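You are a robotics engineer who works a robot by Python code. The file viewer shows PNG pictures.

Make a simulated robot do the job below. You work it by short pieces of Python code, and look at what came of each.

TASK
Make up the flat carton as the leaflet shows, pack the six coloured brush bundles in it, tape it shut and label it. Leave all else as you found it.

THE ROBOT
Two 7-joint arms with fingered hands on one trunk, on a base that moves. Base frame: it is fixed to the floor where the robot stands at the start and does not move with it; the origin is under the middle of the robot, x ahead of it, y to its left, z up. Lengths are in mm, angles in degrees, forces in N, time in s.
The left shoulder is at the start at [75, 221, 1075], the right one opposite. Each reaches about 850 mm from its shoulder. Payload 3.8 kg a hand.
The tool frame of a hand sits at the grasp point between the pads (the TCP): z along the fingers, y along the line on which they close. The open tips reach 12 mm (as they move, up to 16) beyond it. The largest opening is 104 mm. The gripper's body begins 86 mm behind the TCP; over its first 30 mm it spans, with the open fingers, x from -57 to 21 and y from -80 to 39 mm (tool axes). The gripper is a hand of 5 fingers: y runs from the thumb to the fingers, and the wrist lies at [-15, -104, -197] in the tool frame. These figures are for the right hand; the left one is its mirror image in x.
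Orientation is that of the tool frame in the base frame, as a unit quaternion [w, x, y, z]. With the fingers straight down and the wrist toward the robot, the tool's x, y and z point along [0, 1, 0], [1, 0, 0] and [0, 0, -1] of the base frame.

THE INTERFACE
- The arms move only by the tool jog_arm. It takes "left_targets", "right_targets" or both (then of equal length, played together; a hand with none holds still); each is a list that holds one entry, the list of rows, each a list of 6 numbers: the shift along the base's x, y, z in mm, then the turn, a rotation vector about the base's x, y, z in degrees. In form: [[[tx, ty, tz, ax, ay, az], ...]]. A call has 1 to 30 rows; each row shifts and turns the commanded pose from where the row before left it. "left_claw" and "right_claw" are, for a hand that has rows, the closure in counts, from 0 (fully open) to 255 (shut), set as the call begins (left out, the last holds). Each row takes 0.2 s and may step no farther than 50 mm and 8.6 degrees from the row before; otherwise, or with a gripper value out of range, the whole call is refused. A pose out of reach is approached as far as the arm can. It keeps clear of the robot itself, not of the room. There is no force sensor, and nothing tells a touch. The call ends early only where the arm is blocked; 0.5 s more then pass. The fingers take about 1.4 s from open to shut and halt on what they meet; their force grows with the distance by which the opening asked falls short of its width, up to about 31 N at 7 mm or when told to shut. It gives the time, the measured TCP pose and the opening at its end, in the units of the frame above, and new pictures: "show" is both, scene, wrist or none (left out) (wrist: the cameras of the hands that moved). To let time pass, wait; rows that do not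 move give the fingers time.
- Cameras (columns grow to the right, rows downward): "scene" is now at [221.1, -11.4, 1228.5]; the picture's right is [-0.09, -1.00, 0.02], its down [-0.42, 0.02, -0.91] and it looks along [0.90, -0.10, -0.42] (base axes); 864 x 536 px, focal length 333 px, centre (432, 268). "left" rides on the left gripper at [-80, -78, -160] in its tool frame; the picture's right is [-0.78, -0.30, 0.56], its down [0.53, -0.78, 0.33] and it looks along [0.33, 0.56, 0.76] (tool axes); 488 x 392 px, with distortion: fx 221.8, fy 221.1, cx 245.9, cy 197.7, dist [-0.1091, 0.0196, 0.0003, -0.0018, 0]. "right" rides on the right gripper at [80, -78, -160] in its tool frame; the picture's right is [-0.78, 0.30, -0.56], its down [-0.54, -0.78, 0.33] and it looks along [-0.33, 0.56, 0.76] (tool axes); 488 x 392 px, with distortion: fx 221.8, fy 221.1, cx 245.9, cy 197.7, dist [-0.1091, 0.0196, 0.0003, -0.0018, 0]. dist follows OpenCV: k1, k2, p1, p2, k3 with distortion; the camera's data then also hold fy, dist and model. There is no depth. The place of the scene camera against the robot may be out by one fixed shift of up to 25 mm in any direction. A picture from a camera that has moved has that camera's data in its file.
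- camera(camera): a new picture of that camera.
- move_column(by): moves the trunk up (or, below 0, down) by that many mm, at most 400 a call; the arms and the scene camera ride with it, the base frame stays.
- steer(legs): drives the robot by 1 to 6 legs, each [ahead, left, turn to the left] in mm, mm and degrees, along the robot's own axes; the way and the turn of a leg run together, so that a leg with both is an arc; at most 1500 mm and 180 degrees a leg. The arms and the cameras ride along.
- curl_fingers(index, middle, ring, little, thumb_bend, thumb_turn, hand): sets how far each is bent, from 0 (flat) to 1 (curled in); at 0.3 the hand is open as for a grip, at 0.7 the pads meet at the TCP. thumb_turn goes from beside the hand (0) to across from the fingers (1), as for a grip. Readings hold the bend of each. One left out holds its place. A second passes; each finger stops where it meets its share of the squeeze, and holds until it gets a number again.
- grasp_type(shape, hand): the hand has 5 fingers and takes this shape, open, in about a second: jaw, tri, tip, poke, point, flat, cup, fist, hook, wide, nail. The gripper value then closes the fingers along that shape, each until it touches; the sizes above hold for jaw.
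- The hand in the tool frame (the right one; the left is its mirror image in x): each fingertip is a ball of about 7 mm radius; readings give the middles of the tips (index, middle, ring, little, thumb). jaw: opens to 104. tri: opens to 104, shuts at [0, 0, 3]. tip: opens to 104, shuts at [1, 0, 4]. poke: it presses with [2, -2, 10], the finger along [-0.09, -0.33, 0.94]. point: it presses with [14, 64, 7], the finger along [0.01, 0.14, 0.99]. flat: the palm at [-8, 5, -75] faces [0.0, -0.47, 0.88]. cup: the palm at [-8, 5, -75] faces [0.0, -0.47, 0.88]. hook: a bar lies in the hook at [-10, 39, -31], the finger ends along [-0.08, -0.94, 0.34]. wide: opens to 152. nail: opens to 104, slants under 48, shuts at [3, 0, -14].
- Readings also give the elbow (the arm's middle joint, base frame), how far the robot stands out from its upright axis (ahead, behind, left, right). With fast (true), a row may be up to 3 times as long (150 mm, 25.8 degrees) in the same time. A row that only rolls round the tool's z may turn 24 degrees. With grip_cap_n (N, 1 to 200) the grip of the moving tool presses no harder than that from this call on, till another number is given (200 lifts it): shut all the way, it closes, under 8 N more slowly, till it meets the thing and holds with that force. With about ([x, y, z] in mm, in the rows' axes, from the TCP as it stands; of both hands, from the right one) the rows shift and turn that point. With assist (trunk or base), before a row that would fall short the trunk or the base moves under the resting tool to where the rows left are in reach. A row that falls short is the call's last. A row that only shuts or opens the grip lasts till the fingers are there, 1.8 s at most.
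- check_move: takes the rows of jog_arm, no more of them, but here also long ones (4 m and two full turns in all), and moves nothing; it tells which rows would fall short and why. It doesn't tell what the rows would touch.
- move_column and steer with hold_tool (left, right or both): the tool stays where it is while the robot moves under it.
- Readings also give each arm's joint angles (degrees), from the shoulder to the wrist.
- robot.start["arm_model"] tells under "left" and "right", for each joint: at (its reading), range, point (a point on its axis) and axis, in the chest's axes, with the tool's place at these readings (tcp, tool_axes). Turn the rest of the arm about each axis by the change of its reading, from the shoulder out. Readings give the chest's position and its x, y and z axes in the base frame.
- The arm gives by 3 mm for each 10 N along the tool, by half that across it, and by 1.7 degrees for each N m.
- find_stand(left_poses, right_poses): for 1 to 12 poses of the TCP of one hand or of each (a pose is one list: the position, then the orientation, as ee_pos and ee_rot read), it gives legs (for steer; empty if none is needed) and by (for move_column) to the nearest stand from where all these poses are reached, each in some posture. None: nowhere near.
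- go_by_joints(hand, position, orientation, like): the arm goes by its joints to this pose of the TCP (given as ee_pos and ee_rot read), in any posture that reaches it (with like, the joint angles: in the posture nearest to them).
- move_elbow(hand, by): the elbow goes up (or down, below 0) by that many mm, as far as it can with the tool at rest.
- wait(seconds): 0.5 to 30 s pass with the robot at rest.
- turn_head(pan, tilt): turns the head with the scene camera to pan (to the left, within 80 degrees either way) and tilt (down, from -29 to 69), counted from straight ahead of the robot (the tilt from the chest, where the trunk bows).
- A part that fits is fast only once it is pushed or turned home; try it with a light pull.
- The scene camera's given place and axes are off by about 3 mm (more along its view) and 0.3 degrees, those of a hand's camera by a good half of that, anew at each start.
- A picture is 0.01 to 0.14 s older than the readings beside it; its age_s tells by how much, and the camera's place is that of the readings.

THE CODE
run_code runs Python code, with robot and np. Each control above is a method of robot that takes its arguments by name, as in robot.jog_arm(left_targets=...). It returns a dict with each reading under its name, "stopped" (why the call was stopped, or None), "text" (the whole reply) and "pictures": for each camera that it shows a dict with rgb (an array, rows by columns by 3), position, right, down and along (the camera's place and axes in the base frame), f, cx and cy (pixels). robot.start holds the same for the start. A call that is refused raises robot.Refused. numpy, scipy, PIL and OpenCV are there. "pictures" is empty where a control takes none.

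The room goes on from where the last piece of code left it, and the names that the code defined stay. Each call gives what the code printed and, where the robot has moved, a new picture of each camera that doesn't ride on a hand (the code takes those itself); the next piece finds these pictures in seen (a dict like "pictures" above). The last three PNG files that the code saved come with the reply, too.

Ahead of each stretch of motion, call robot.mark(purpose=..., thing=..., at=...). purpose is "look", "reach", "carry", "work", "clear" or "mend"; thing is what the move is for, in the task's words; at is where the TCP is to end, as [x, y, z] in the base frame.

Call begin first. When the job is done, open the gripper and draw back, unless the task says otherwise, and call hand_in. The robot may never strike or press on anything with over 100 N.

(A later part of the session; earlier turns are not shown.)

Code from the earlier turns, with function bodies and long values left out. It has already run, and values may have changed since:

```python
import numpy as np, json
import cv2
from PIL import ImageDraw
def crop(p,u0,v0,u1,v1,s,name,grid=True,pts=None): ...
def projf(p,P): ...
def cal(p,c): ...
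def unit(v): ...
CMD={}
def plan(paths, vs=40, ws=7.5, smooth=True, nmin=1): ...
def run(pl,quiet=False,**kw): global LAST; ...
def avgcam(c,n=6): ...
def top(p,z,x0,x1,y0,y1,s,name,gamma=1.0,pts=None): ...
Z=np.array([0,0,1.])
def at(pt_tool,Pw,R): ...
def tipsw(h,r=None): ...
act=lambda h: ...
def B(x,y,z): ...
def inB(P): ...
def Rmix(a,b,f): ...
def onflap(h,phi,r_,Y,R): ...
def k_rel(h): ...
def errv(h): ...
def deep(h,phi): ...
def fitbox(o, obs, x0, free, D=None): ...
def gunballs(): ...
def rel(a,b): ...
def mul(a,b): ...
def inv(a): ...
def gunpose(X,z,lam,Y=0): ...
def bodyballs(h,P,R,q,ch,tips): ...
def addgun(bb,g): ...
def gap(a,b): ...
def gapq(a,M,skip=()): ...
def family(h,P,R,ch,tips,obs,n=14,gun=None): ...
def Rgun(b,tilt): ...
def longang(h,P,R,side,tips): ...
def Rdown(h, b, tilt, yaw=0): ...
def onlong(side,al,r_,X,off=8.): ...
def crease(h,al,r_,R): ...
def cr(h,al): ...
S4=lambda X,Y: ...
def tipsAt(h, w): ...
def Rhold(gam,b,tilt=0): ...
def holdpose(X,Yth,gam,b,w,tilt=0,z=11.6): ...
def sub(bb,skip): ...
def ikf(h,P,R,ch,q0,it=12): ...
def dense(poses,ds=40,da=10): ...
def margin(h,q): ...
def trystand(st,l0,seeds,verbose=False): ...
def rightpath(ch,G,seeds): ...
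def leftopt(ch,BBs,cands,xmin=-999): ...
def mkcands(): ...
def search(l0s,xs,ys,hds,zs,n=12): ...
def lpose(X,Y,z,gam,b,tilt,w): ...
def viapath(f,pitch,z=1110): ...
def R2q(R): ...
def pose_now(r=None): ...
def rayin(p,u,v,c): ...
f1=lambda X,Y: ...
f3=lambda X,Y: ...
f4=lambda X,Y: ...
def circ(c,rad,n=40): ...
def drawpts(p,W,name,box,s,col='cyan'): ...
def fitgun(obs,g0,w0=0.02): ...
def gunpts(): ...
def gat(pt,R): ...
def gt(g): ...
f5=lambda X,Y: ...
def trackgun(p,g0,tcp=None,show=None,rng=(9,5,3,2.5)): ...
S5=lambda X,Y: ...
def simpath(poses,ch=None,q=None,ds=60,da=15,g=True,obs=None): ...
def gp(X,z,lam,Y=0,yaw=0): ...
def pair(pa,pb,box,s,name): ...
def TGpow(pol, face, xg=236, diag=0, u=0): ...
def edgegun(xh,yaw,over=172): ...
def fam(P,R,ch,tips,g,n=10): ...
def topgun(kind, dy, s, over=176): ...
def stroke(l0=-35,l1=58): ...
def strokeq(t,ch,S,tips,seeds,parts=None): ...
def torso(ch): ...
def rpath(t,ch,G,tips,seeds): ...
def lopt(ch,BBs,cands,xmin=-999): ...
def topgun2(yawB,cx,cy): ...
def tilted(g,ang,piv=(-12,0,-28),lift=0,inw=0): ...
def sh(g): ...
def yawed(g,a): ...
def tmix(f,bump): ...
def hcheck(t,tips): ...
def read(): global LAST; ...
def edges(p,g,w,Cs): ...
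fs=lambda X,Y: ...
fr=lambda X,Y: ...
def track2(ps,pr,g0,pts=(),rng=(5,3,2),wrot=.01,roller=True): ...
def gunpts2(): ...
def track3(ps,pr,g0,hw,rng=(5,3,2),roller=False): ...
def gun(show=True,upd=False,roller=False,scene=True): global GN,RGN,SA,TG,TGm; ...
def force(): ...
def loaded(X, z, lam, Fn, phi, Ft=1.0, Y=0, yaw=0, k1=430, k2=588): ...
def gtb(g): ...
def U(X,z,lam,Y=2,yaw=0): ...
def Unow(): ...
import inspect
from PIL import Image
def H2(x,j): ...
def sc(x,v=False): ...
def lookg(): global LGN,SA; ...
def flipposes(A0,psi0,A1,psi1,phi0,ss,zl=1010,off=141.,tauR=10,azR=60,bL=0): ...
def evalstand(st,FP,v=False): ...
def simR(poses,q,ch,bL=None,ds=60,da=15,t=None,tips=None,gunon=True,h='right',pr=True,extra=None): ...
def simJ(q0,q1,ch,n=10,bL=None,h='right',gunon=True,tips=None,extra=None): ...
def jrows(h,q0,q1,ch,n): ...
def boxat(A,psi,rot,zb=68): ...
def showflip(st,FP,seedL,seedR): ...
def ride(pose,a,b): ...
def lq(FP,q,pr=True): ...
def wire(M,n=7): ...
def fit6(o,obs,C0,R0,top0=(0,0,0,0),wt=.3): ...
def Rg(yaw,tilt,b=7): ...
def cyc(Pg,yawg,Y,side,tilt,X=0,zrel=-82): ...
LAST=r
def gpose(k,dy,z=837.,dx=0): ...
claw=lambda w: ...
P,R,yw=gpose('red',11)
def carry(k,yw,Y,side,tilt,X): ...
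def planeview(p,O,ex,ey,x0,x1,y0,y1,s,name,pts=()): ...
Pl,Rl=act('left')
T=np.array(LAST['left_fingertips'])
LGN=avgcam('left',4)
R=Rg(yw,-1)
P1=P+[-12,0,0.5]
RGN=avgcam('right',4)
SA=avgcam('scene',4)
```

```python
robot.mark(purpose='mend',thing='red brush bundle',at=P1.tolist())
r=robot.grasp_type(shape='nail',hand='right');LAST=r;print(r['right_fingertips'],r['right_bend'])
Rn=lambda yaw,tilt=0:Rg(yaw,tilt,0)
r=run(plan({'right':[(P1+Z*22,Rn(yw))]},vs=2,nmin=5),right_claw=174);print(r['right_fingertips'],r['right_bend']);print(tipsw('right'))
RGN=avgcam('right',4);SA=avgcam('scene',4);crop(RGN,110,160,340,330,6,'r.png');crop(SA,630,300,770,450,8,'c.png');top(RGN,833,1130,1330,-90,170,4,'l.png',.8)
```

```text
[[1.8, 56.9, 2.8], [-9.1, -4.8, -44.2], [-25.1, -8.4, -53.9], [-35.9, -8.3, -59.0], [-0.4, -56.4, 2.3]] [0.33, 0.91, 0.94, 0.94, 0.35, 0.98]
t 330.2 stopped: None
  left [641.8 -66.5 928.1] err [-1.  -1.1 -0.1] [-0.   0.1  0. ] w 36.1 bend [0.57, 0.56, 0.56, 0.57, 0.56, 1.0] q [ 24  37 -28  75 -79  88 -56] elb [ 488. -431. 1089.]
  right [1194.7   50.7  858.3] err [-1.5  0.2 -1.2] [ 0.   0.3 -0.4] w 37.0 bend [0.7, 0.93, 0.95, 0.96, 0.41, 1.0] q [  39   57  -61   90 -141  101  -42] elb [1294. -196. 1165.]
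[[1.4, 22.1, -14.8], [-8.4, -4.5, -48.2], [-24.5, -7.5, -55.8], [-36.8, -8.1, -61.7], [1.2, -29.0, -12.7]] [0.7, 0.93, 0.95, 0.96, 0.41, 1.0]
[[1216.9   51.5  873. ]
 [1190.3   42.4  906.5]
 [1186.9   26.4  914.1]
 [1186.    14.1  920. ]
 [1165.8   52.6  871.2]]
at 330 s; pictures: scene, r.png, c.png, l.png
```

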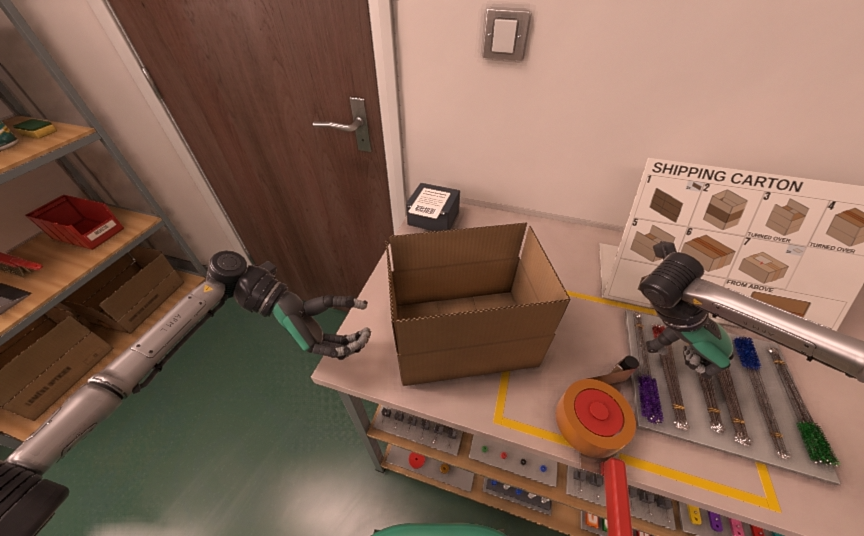

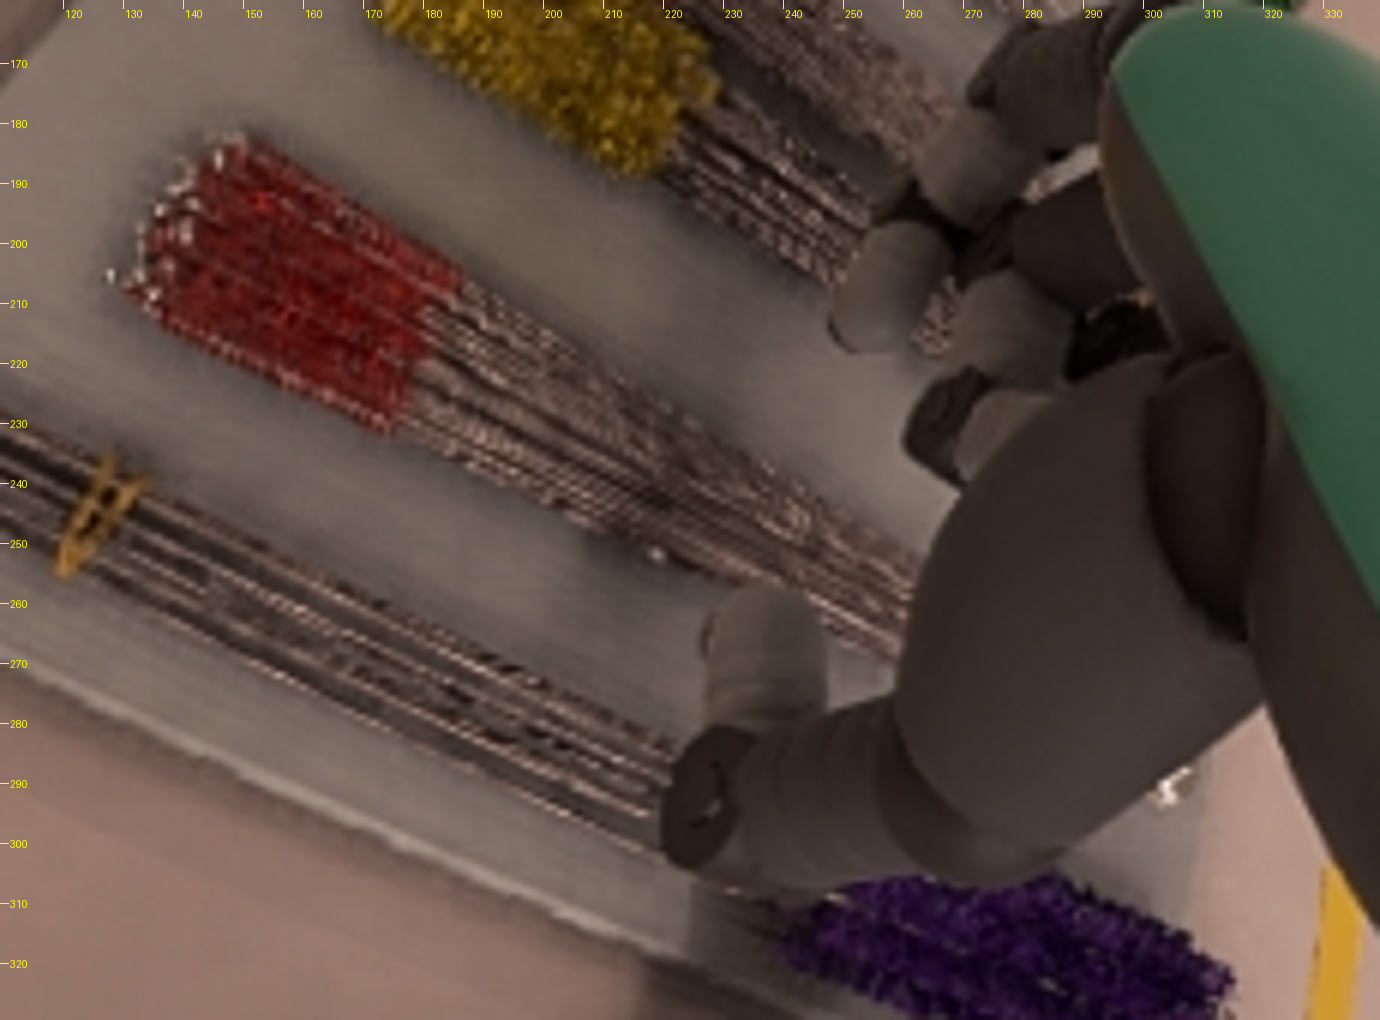

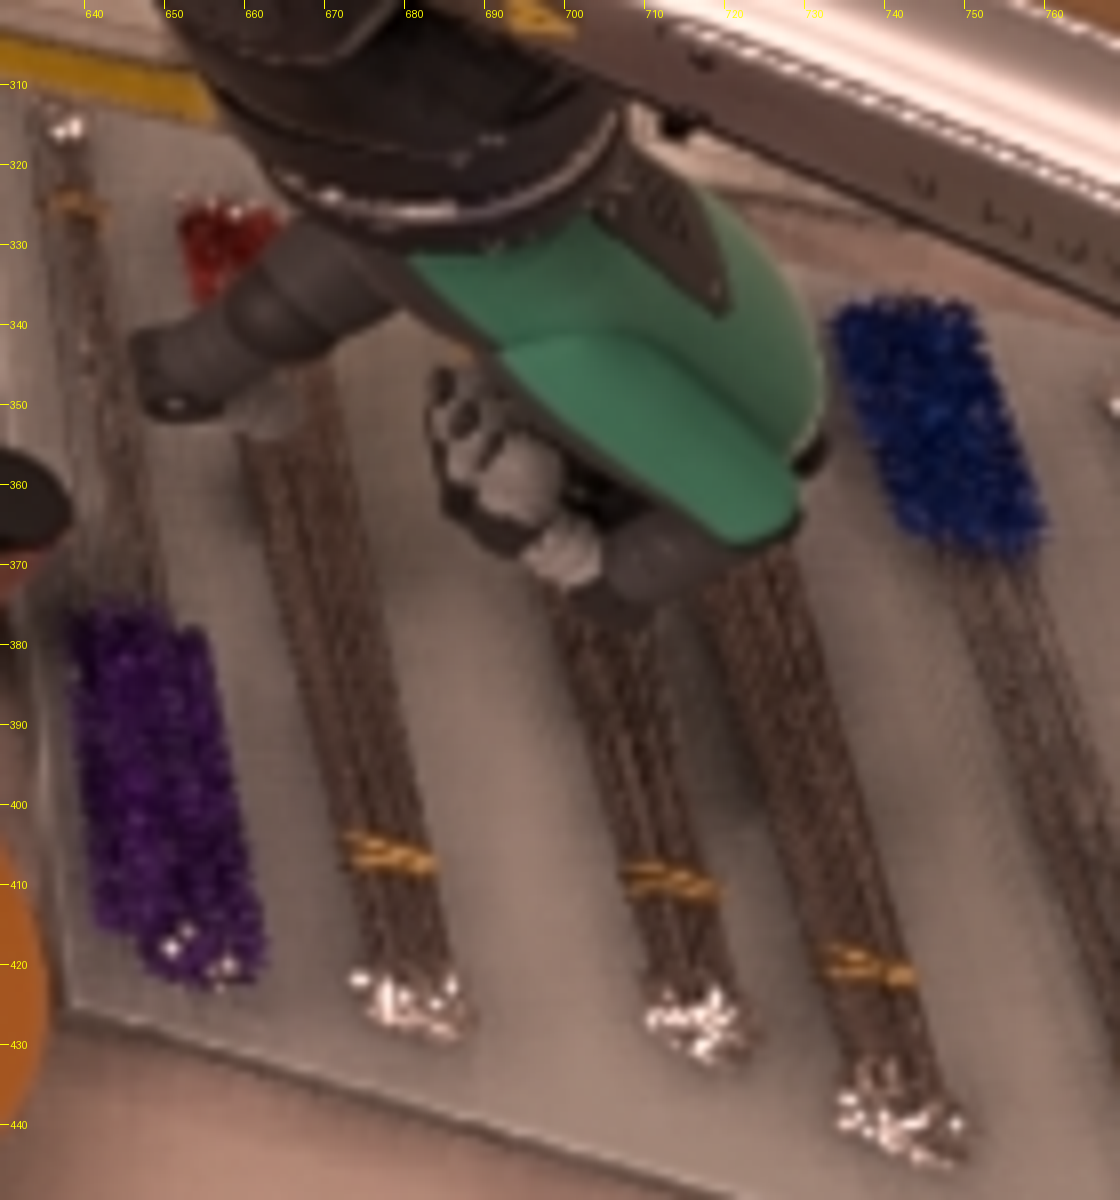

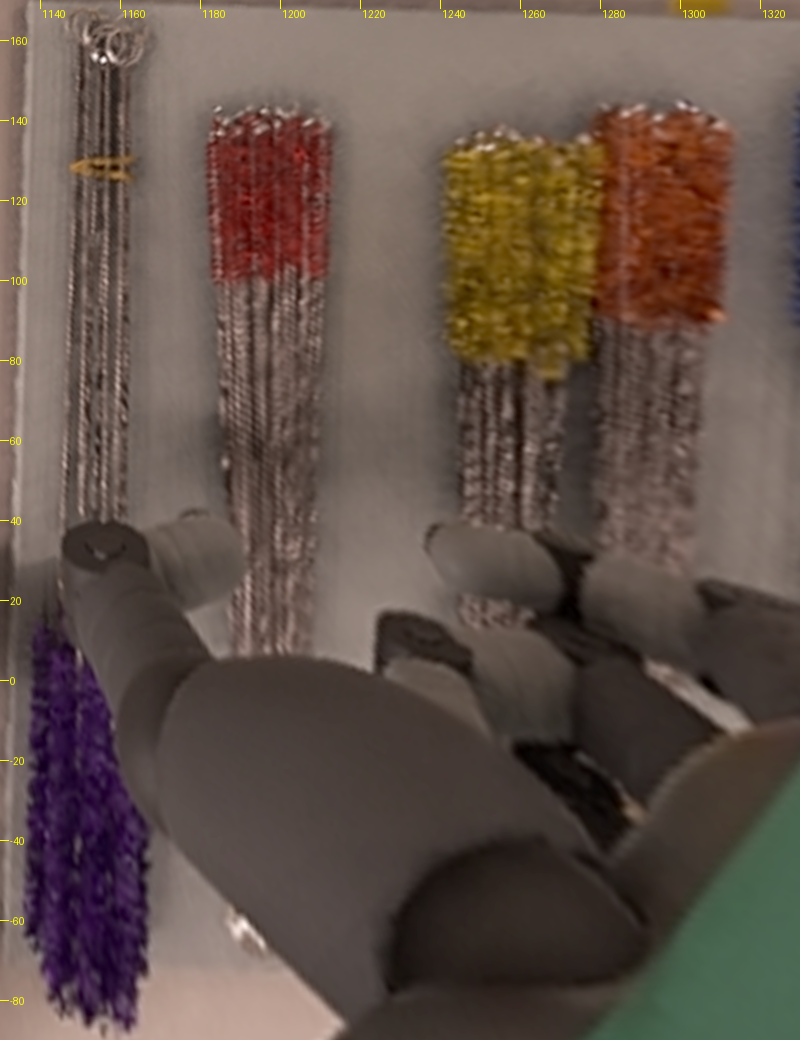

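```python
NM=np.array([1.3,-3.3,-13.7])
def npose(p,yaw,tilt=2.4): return at(NM,p,Rn(yaw,tilt))
G=npose([1197.5,48,834.5],0);print(G[0])
r=run(plan({'right':[(G[0]+Z*12,G[1]),G]},vs=[9,5]),right_claw=190);print(tipsw('right')[[0,4]])
r=run({'right':[CMD['right']]},right_claw=255,grip_cap_n=7);print(tipsw('right')[[0,4]])
robot.mark(purpose='carry',thing='red brush bundle',at=B(0,62,-88).tolist())
r=run(plan({'right':[(G[0]+Z*32,G[1])]},vs=8));print(r['right_fingertips'])
RGN=avgcam('right',4);SA=avgcam('scene',4);crop(RGN,110,160,340,330,6,'r.png');crop(SA,630,300,770,450,8,'c.png')
```

```text
[1200.2   46.7  820.7]
t 331.8 stopped: None
  left [640.8 -68.4 928.5] err [-2.  -3.   0.3] [ 0.  -0.1 -0.2] w 36.1 bend [0.57, 0.56, 0.56, 0.57, 0.56, 1.0] q [ 24  37 -28  75 -79  88 -56] elb [ 488. -431. 1089.]
  right [1199.1   49.5  827.6] err [-1.1  2.8  6.9] [ 0.6  0.8 -0.2] w 27.8 bend [0.71, 0.93, 0.95, 0.96, 0.5, 1.0] q [  36   57  -62   87 -141   93  -42] elb [1297. -205. 1158.]
[[1221.1   51.3  840. ]
 [1179.3   50.5  844.9]]
t 333.1 stopped: None
  left [641.  -68.6 927.4] err [-1.8 -3.2 -0.8] [ 0.  -0.1 -0.2] w 36.1 bend [0.57, 0.56, 0.56, 0.57, 0.56, 1.0] q [ 24  37 -28  75 -79  88 -56] elb [ 488. -431. 1089.]
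  right [1197.2   49.   826.1] err [-3.   2.3  5.4] [ 0.5  0.5 -0.2] w 13.0 bend [0.73, 0.93, 0.95, 0.96, 0.5, 1.0] q [  36   57  -62   87 -142   94  -42] elb [1295. -202. 1157.]
[[1210.6   51.9  838.4]
 [1185.4   51.2  843.8]]
t 334.4 stopped: None
  left [642.9 -66.5 928.4] err [ 0.1 -1.1  0.2] [ 0.   0.  -0.1] w 36.1 bend [0.57, 0.56, 0.56, 0.57, 0.56, 1.0] q [ 24  37 -28  75 -79  88 -56] elb [ 488. -431. 1089.]
  right [1201.4   48.9  851.8] err [ 1.2  2.2 -0.9] [ 0.2  0.2 -0.2] w 4.9 bend [0.74, 0.93, 0.95, 0.96, 0.53, 1.0] q [  38   59  -61   91 -140   97  -42] elb [1304. -202. 1167.]
[[2.8, 13.7, -13.5], [-9.5, -4.2, -47.3], [-25.0, -7.0, -54.4], [-36.8, -8.1, -61.7], [3.3, -5.2, -14.4]]
at 334 s; pictures: scene, r.png, c.png
```

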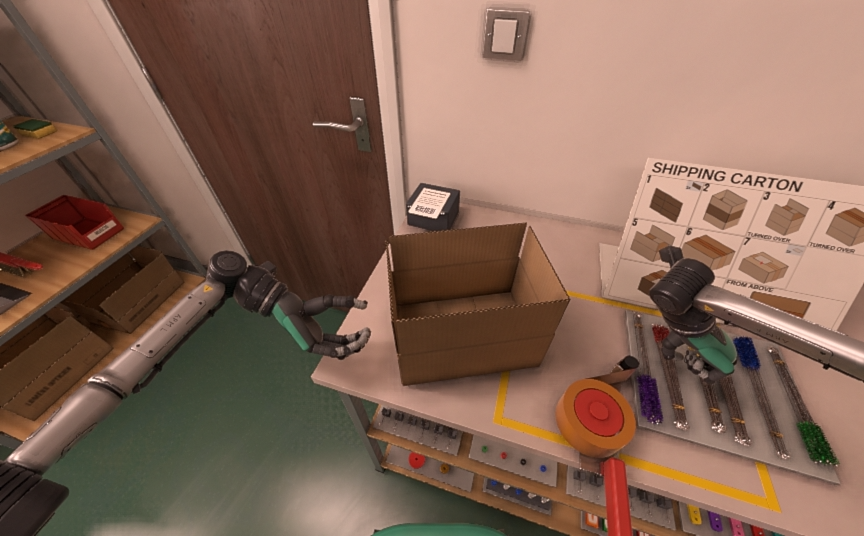

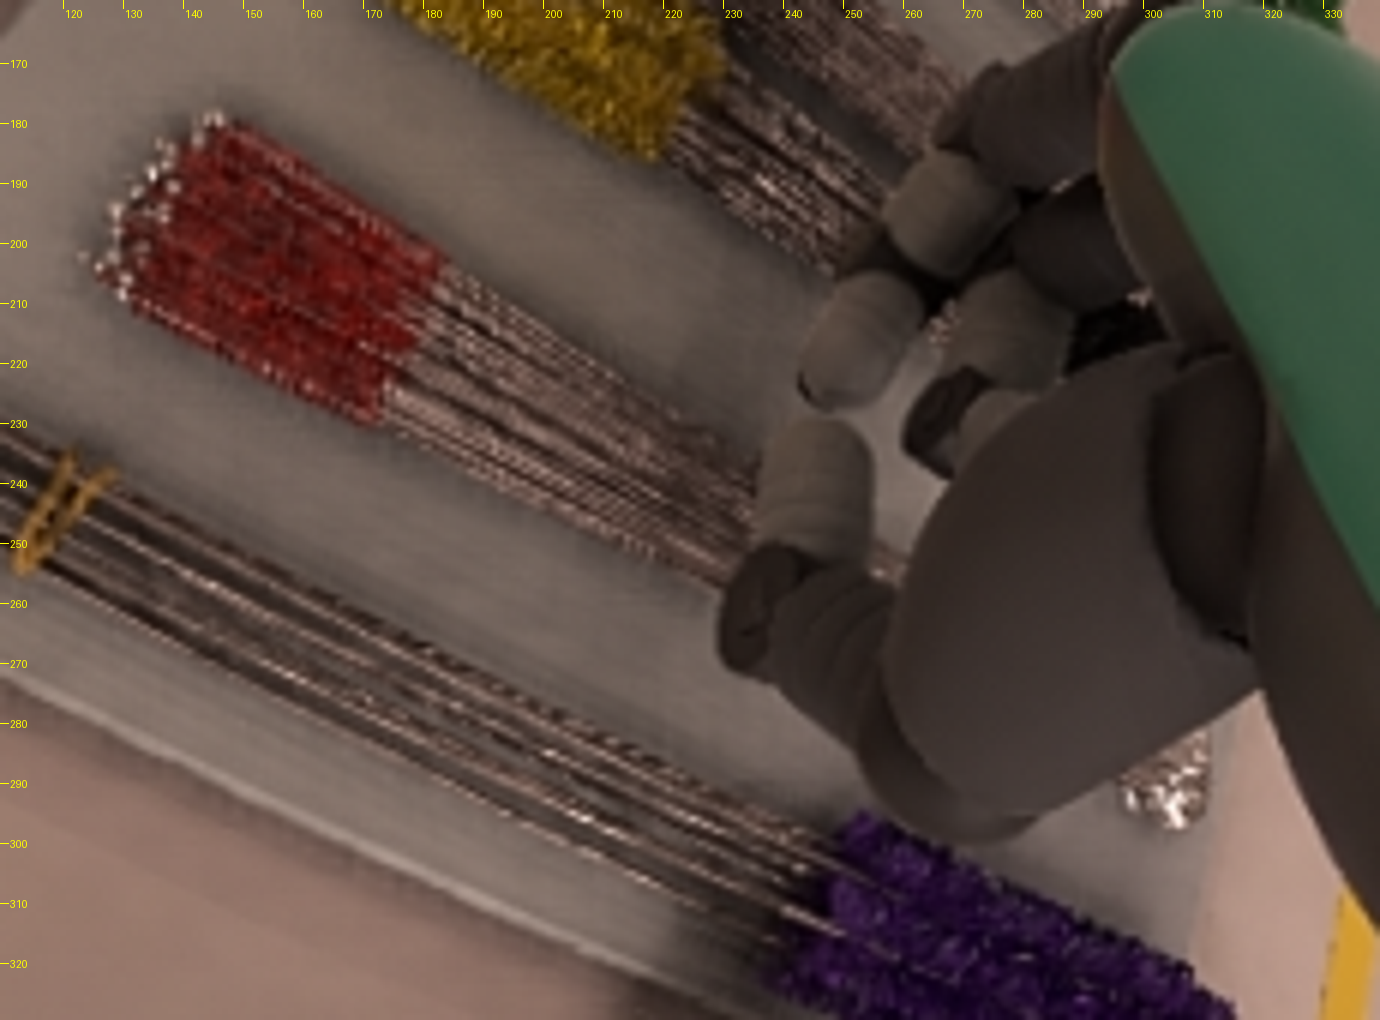

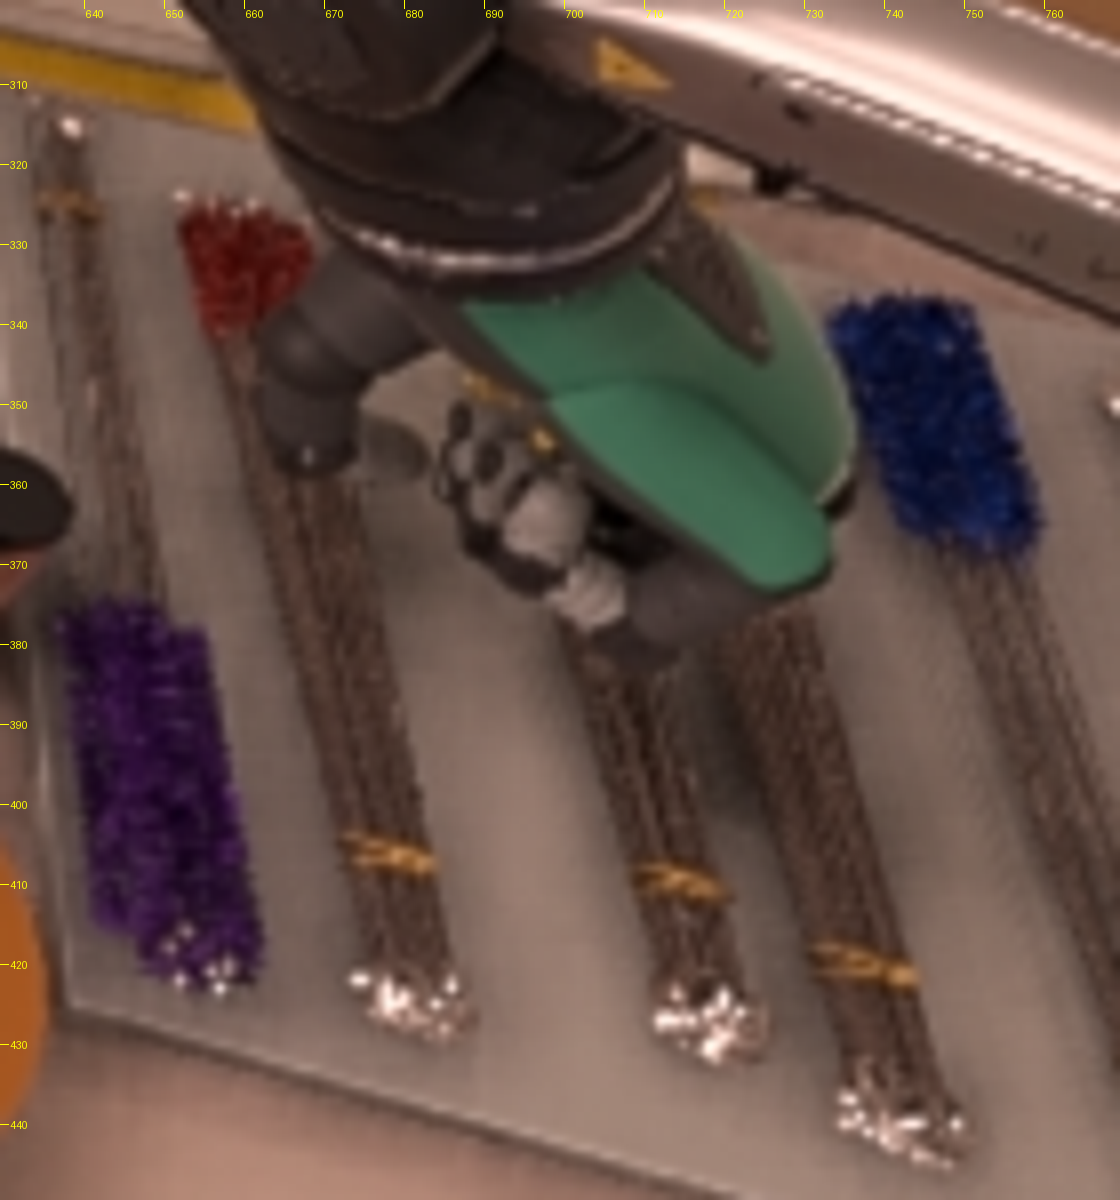

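```python
print(np.array(projf(SA,np.array([[1219.3,24.5,836.1],[1218.4,39.7,837.0],[1220.9,7.5,846.5],[1219.3,24.5,831.1]]))))
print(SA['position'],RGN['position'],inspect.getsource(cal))
RGN=avgcam('right',10);SA=avgcam('scene',16)
crop(RGN,40,40,360,380,4,'r.png');top(RGN,833,1120,1440,-100,190,4,'l.png',.8);crop(SA,660,395,800,470,11,'c.png')
```

```text
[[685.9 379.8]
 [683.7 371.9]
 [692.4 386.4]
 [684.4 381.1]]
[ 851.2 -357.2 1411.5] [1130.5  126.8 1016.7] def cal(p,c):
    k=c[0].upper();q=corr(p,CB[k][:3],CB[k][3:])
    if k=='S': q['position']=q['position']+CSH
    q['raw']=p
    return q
at 334 s; pictures: r.png, l.png, c.png
```

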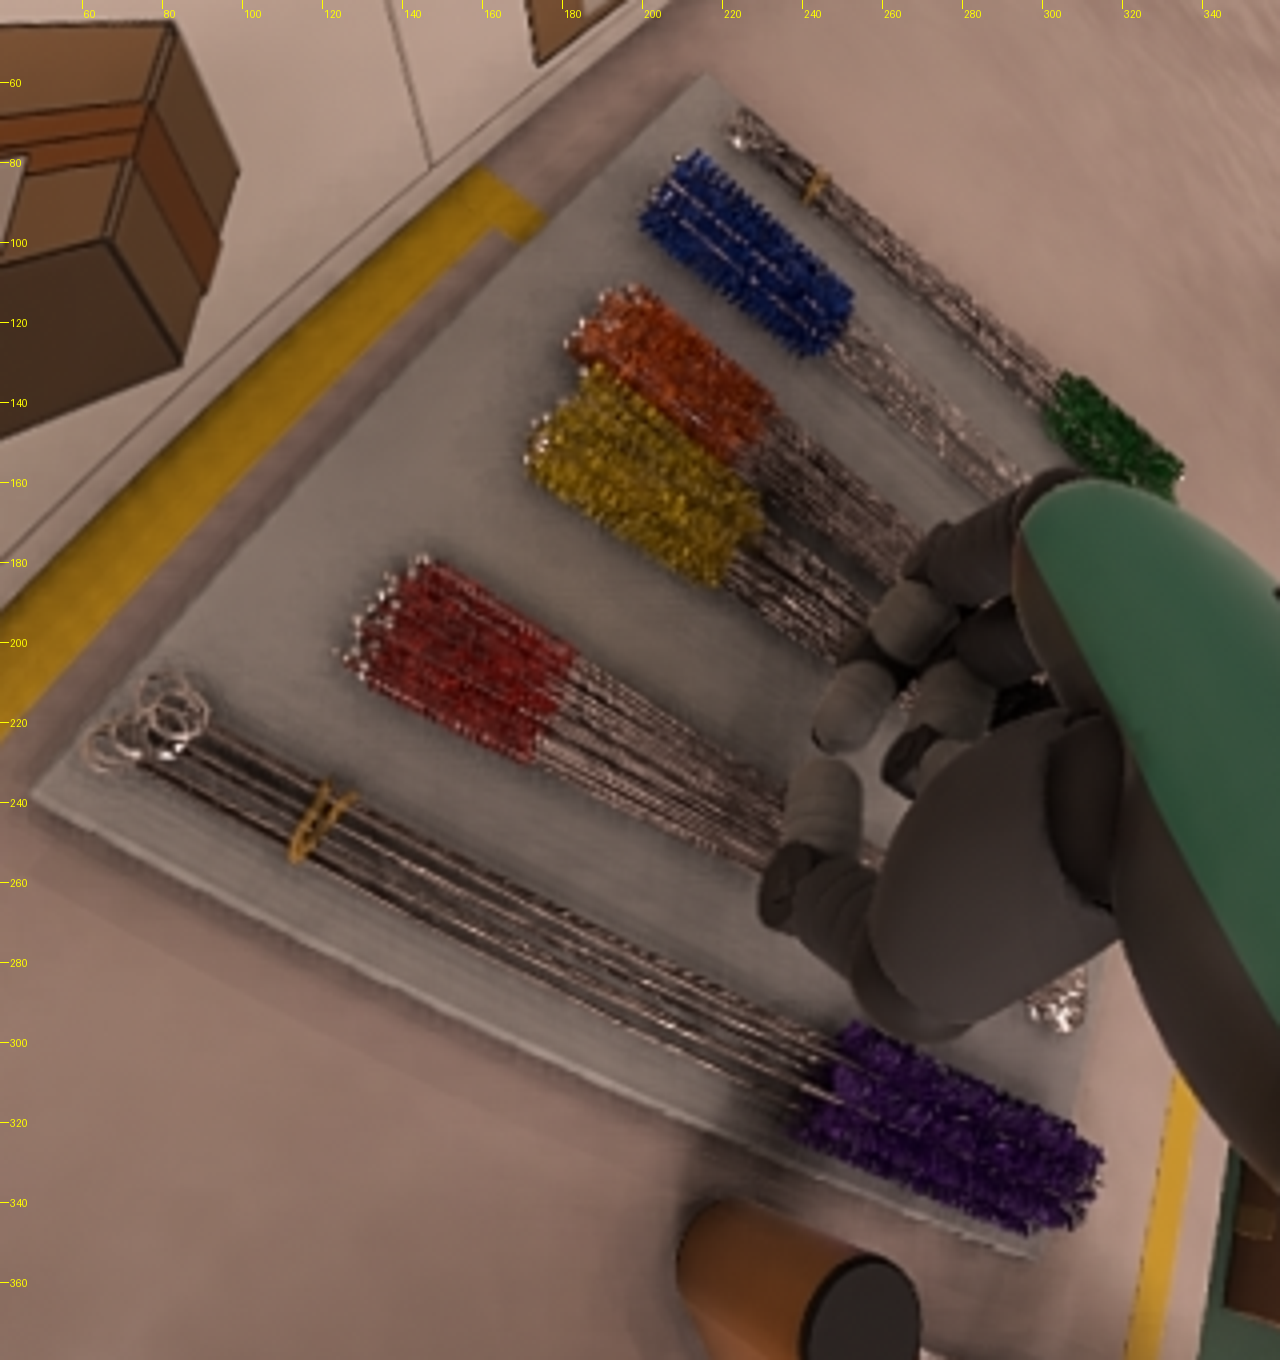

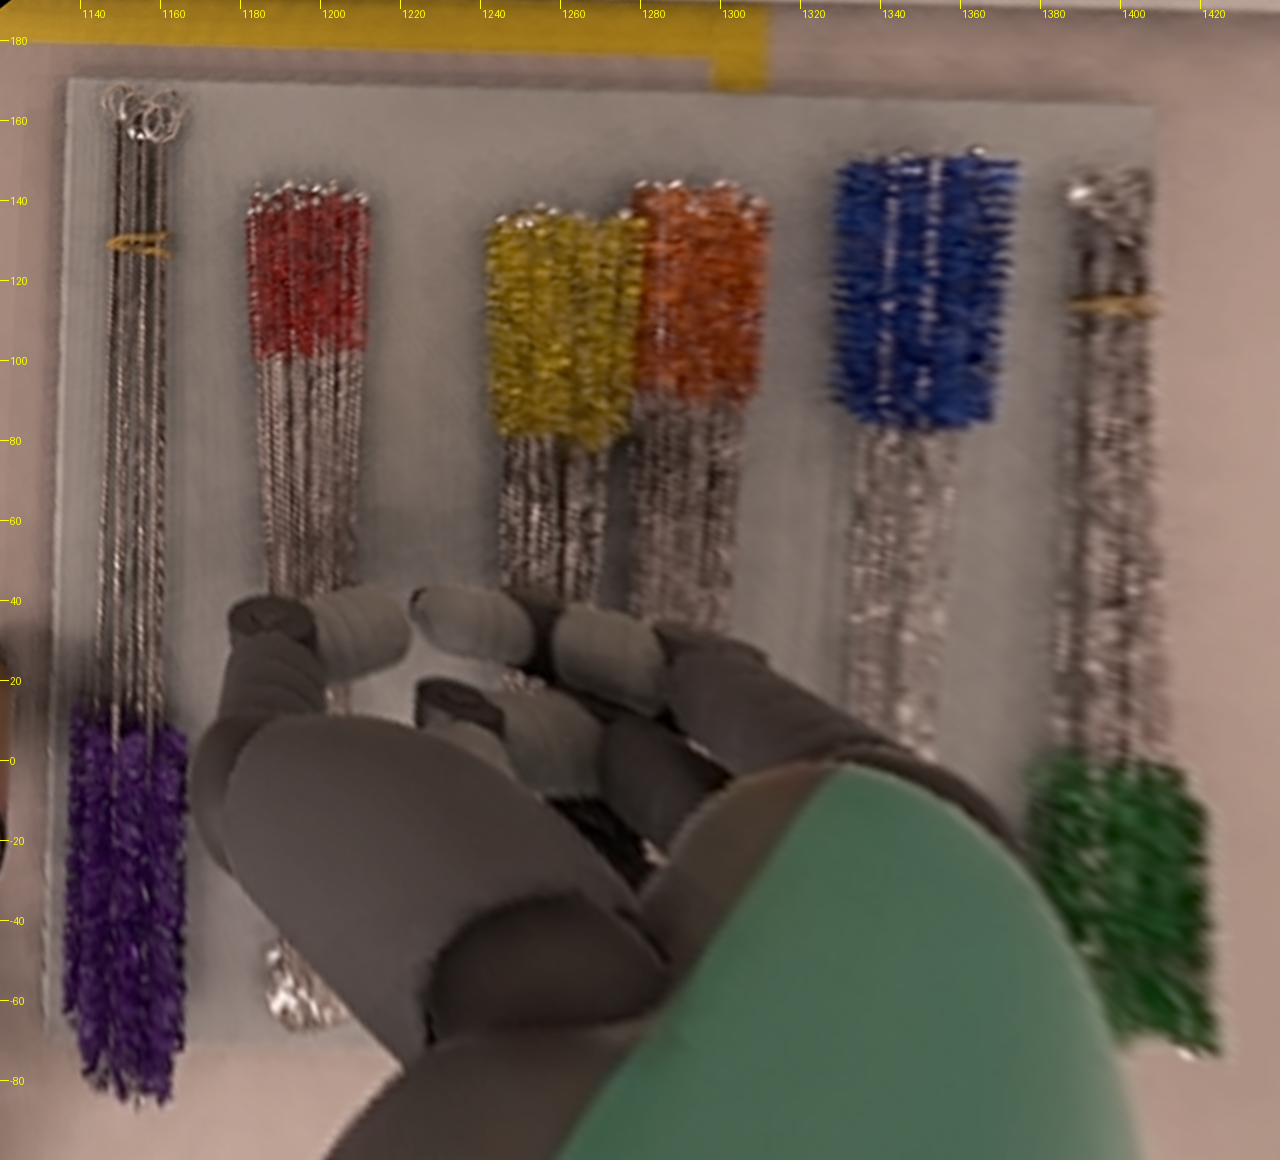

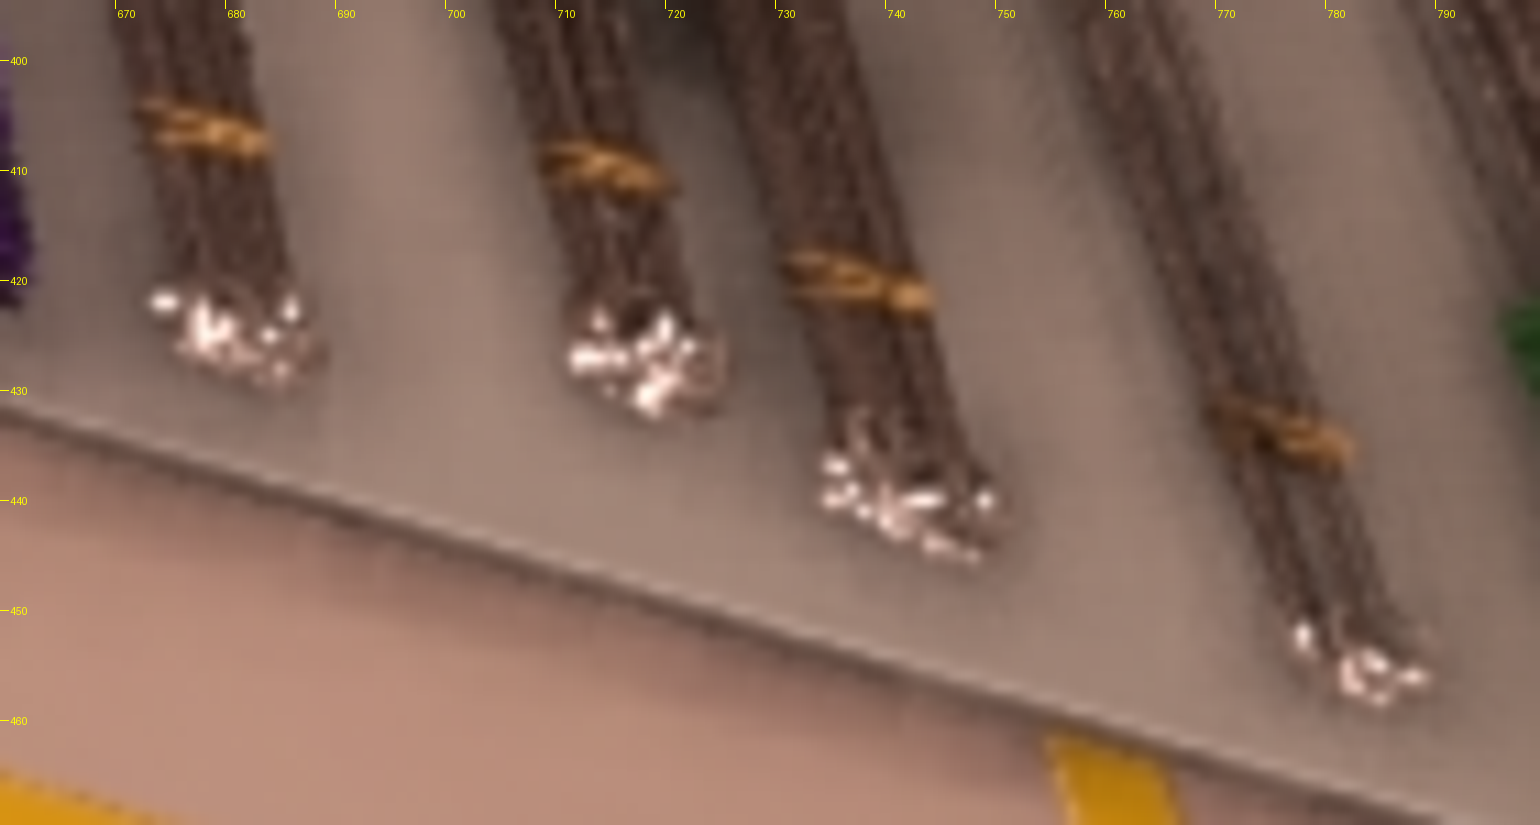

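```python
robot.mark(purpose='reach',thing='purple brush bundle',at=[1153,48,840])
r=run(plan({'right':[(CMD['right'][0]+[-12,0,22],CMD['right'][1])]},vs=15),quiet=True)
r=robot.grasp_type(shape='jaw',hand='right');LAST=r
Rp_=Rg(-1.4,-1);Pp_=np.array([1152.8,48,840.2]);yw=-1.4
r=run(plan({'right':[(Pp_+[8,0,32],Rp_),(Pp_+Z*22,Rp_)]},vs=6,nmin=5),right_claw=claw(19));print(tipsw('right'))
RGN=avgcam('right',4);top(RGN,836,1100,1300,-90,170,4,'l.png',.8,pts=tipsw('right'))
```

```text
t 338.3 stopped: None
  left [642.8 -66.5 928.2] err [-0.  -1.1 -0. ] [-0.1 -0.  -0. ] w 36.1 bend [0.57, 0.56, 0.56, 0.57, 0.56, 1.0] q [ 24  37 -28  75 -79  88 -56] elb [ 488. -431. 1089.]
  right [1152.9   49.4  860.1] err [ 0.1  1.4 -2.1] [0.1 0.4 0.1] w 23.6 bend [0.62, 0.62, 0.61, 0.6, 0.61, 1.0] q [  41   54  -66   94 -145  102  -31] elb [1284. -190. 1156.]
[[1171.2   55.5  857. ]
 [1170.6   38.9  854.6]
 [1172.5   21.5  857.3]
 [1173.5    5.3  866.5]
 [1134.7   49.8  856.9]]
at 338 s; pictures: scene, l.png
```

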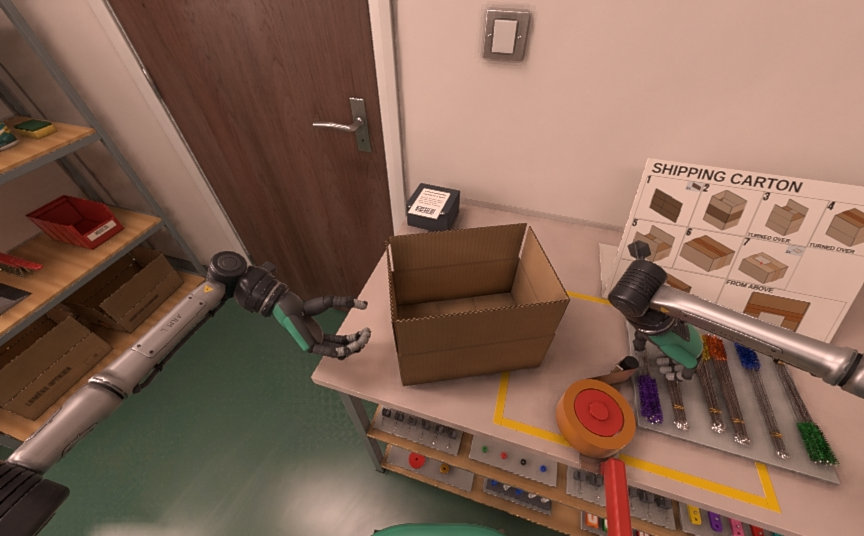

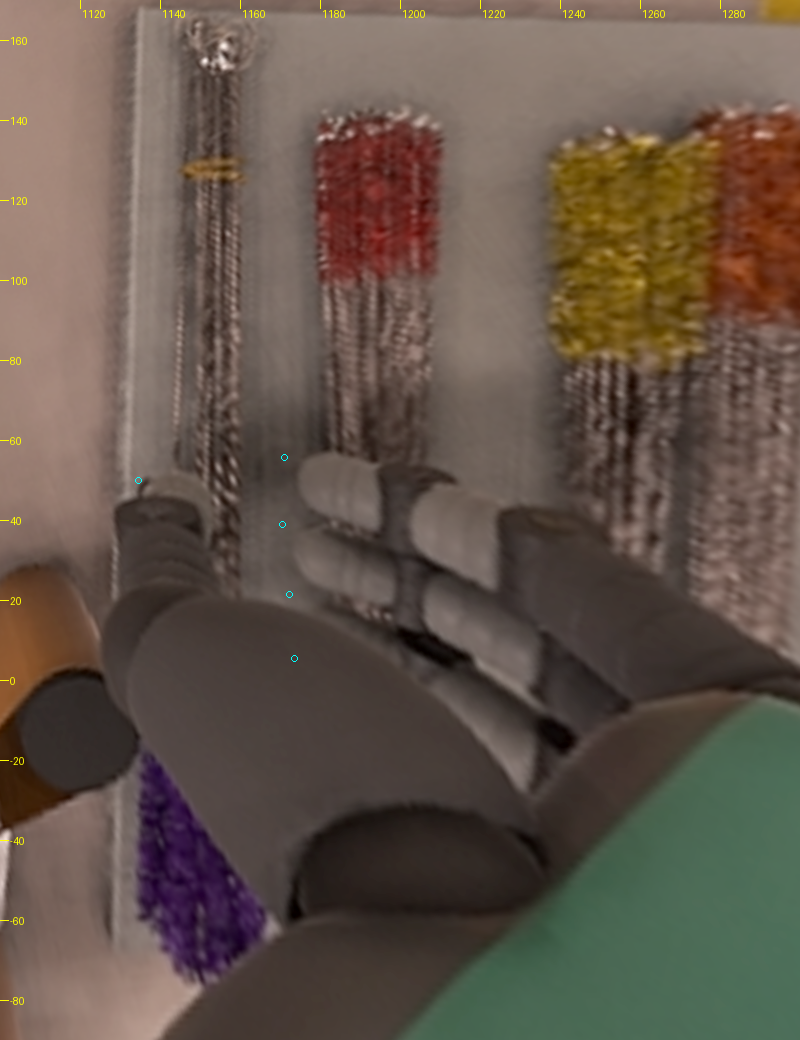

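```python
CMD['right']=(CMD['right'][0]+errv('right')*.7,CMD['right'][1])
Pp_=np.array([1151.5,47,840.6])
r=run(plan({'right':[(Pp_,Rp_)]},vs=6));print(tipsw('right'))
r=run({'right':[CMD['right']]},right_claw=255,grip_cap_n=12);print(tipsw('right'))
robot.mark(purpose='carry',thing='purple brush bundle',at=B(0,62,-88).tolist())
r=run(plan({'right':[(Pp_+Z*30,Rp_)]},vs=8));print(r['right_fingertips'])
RGN=avgcam('right',4);SA=avgcam('scene',4);crop(RGN,60,140,360,370,4.5,'r.png');crop(SA,600,290,740,440,8,'c.png')
```

```text
t 339.6 stopped: None
  left [642.7 -66.5 928.2] err [-0.1 -1.1 -0. ] [-0.1 -0.  -0. ] w 36.1 bend [0.57, 0.56, 0.56, 0.57, 0.56, 1.0] q [ 24  37 -28  75 -79  88 -56] elb [ 488. -431. 1089.]
  right [1151.2   47.1  841.4] err [-0.3  0.1  0.8] [ 0.1 -0.1  0. ] w 23.2 bend [0.61, 0.61, 0.61, 0.6, 0.62, 1.0] q [  40   52  -67   92 -147  101  -30] elb [1276. -188. 1152.]
[[1169.9   53.1  838.5]
 [1170.3   36.9  836.2]
 [1170.8   19.2  838.7]
 [1171.7    3.   847.9]
 [1130.8   48.3  837.9]]
t 340.4 stopped: None
  left [642.8 -66.6 928.3] err [-0.  -1.2  0.1] [-0.1 -0.  -0. ] w 36.1 bend [0.57, 0.56, 0.56, 0.57, 0.56, 1.0] q [ 24  37 -28  75 -79  88 -56] elb [ 488. -431. 1089.]
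  right [1151.    47.   841.7] err [-0.5  0.   1.1] [ 0.1 -0.1  0.1] w 14.0 bend [0.64, 0.67, 0.69, 0.68, 0.64, 1.0] q [  40   52  -67   92 -147  101  -30] elb [1276. -188. 1152.]
[[1167.8   53.5  839.2]
 [1162.    35.9  837.2]
 [1158.6   18.6  837.7]
 [1163.     2.9  848.2]
 [1134.3   48.9  838.3]]
t 341.7 stopped: None
  left [642.7 -66.4 928.2] err [-0.1 -1.  -0. ] [-0.1 -0.  -0. ] w 36.1 bend [0.57, 0.56, 0.56, 0.57, 0.56, 1.0] q [ 24  38 -28  76 -79  88 -56] elb [ 489. -427. 1085.]
  right [1149.9   47.3  873.3] err [-1.6  0.3  2.7] [ 0.3 -0.1  0.1] w 11.0 bend [0.64, 0.67, 0.69, 0.69, 0.66, 1.0] q [  45   56  -71   97 -142  103  -29] elb [1290. -183. 1169.]
[[5.4, 14.1, 3.2], [-11.5, 12.1, 2.7], [-27.7, 7.9, -0.3], [-42.7, 11.4, -11.8], [0.7, -12.6, 3.5]]
at 342 s; pictures: scene, r.png, c.png
```

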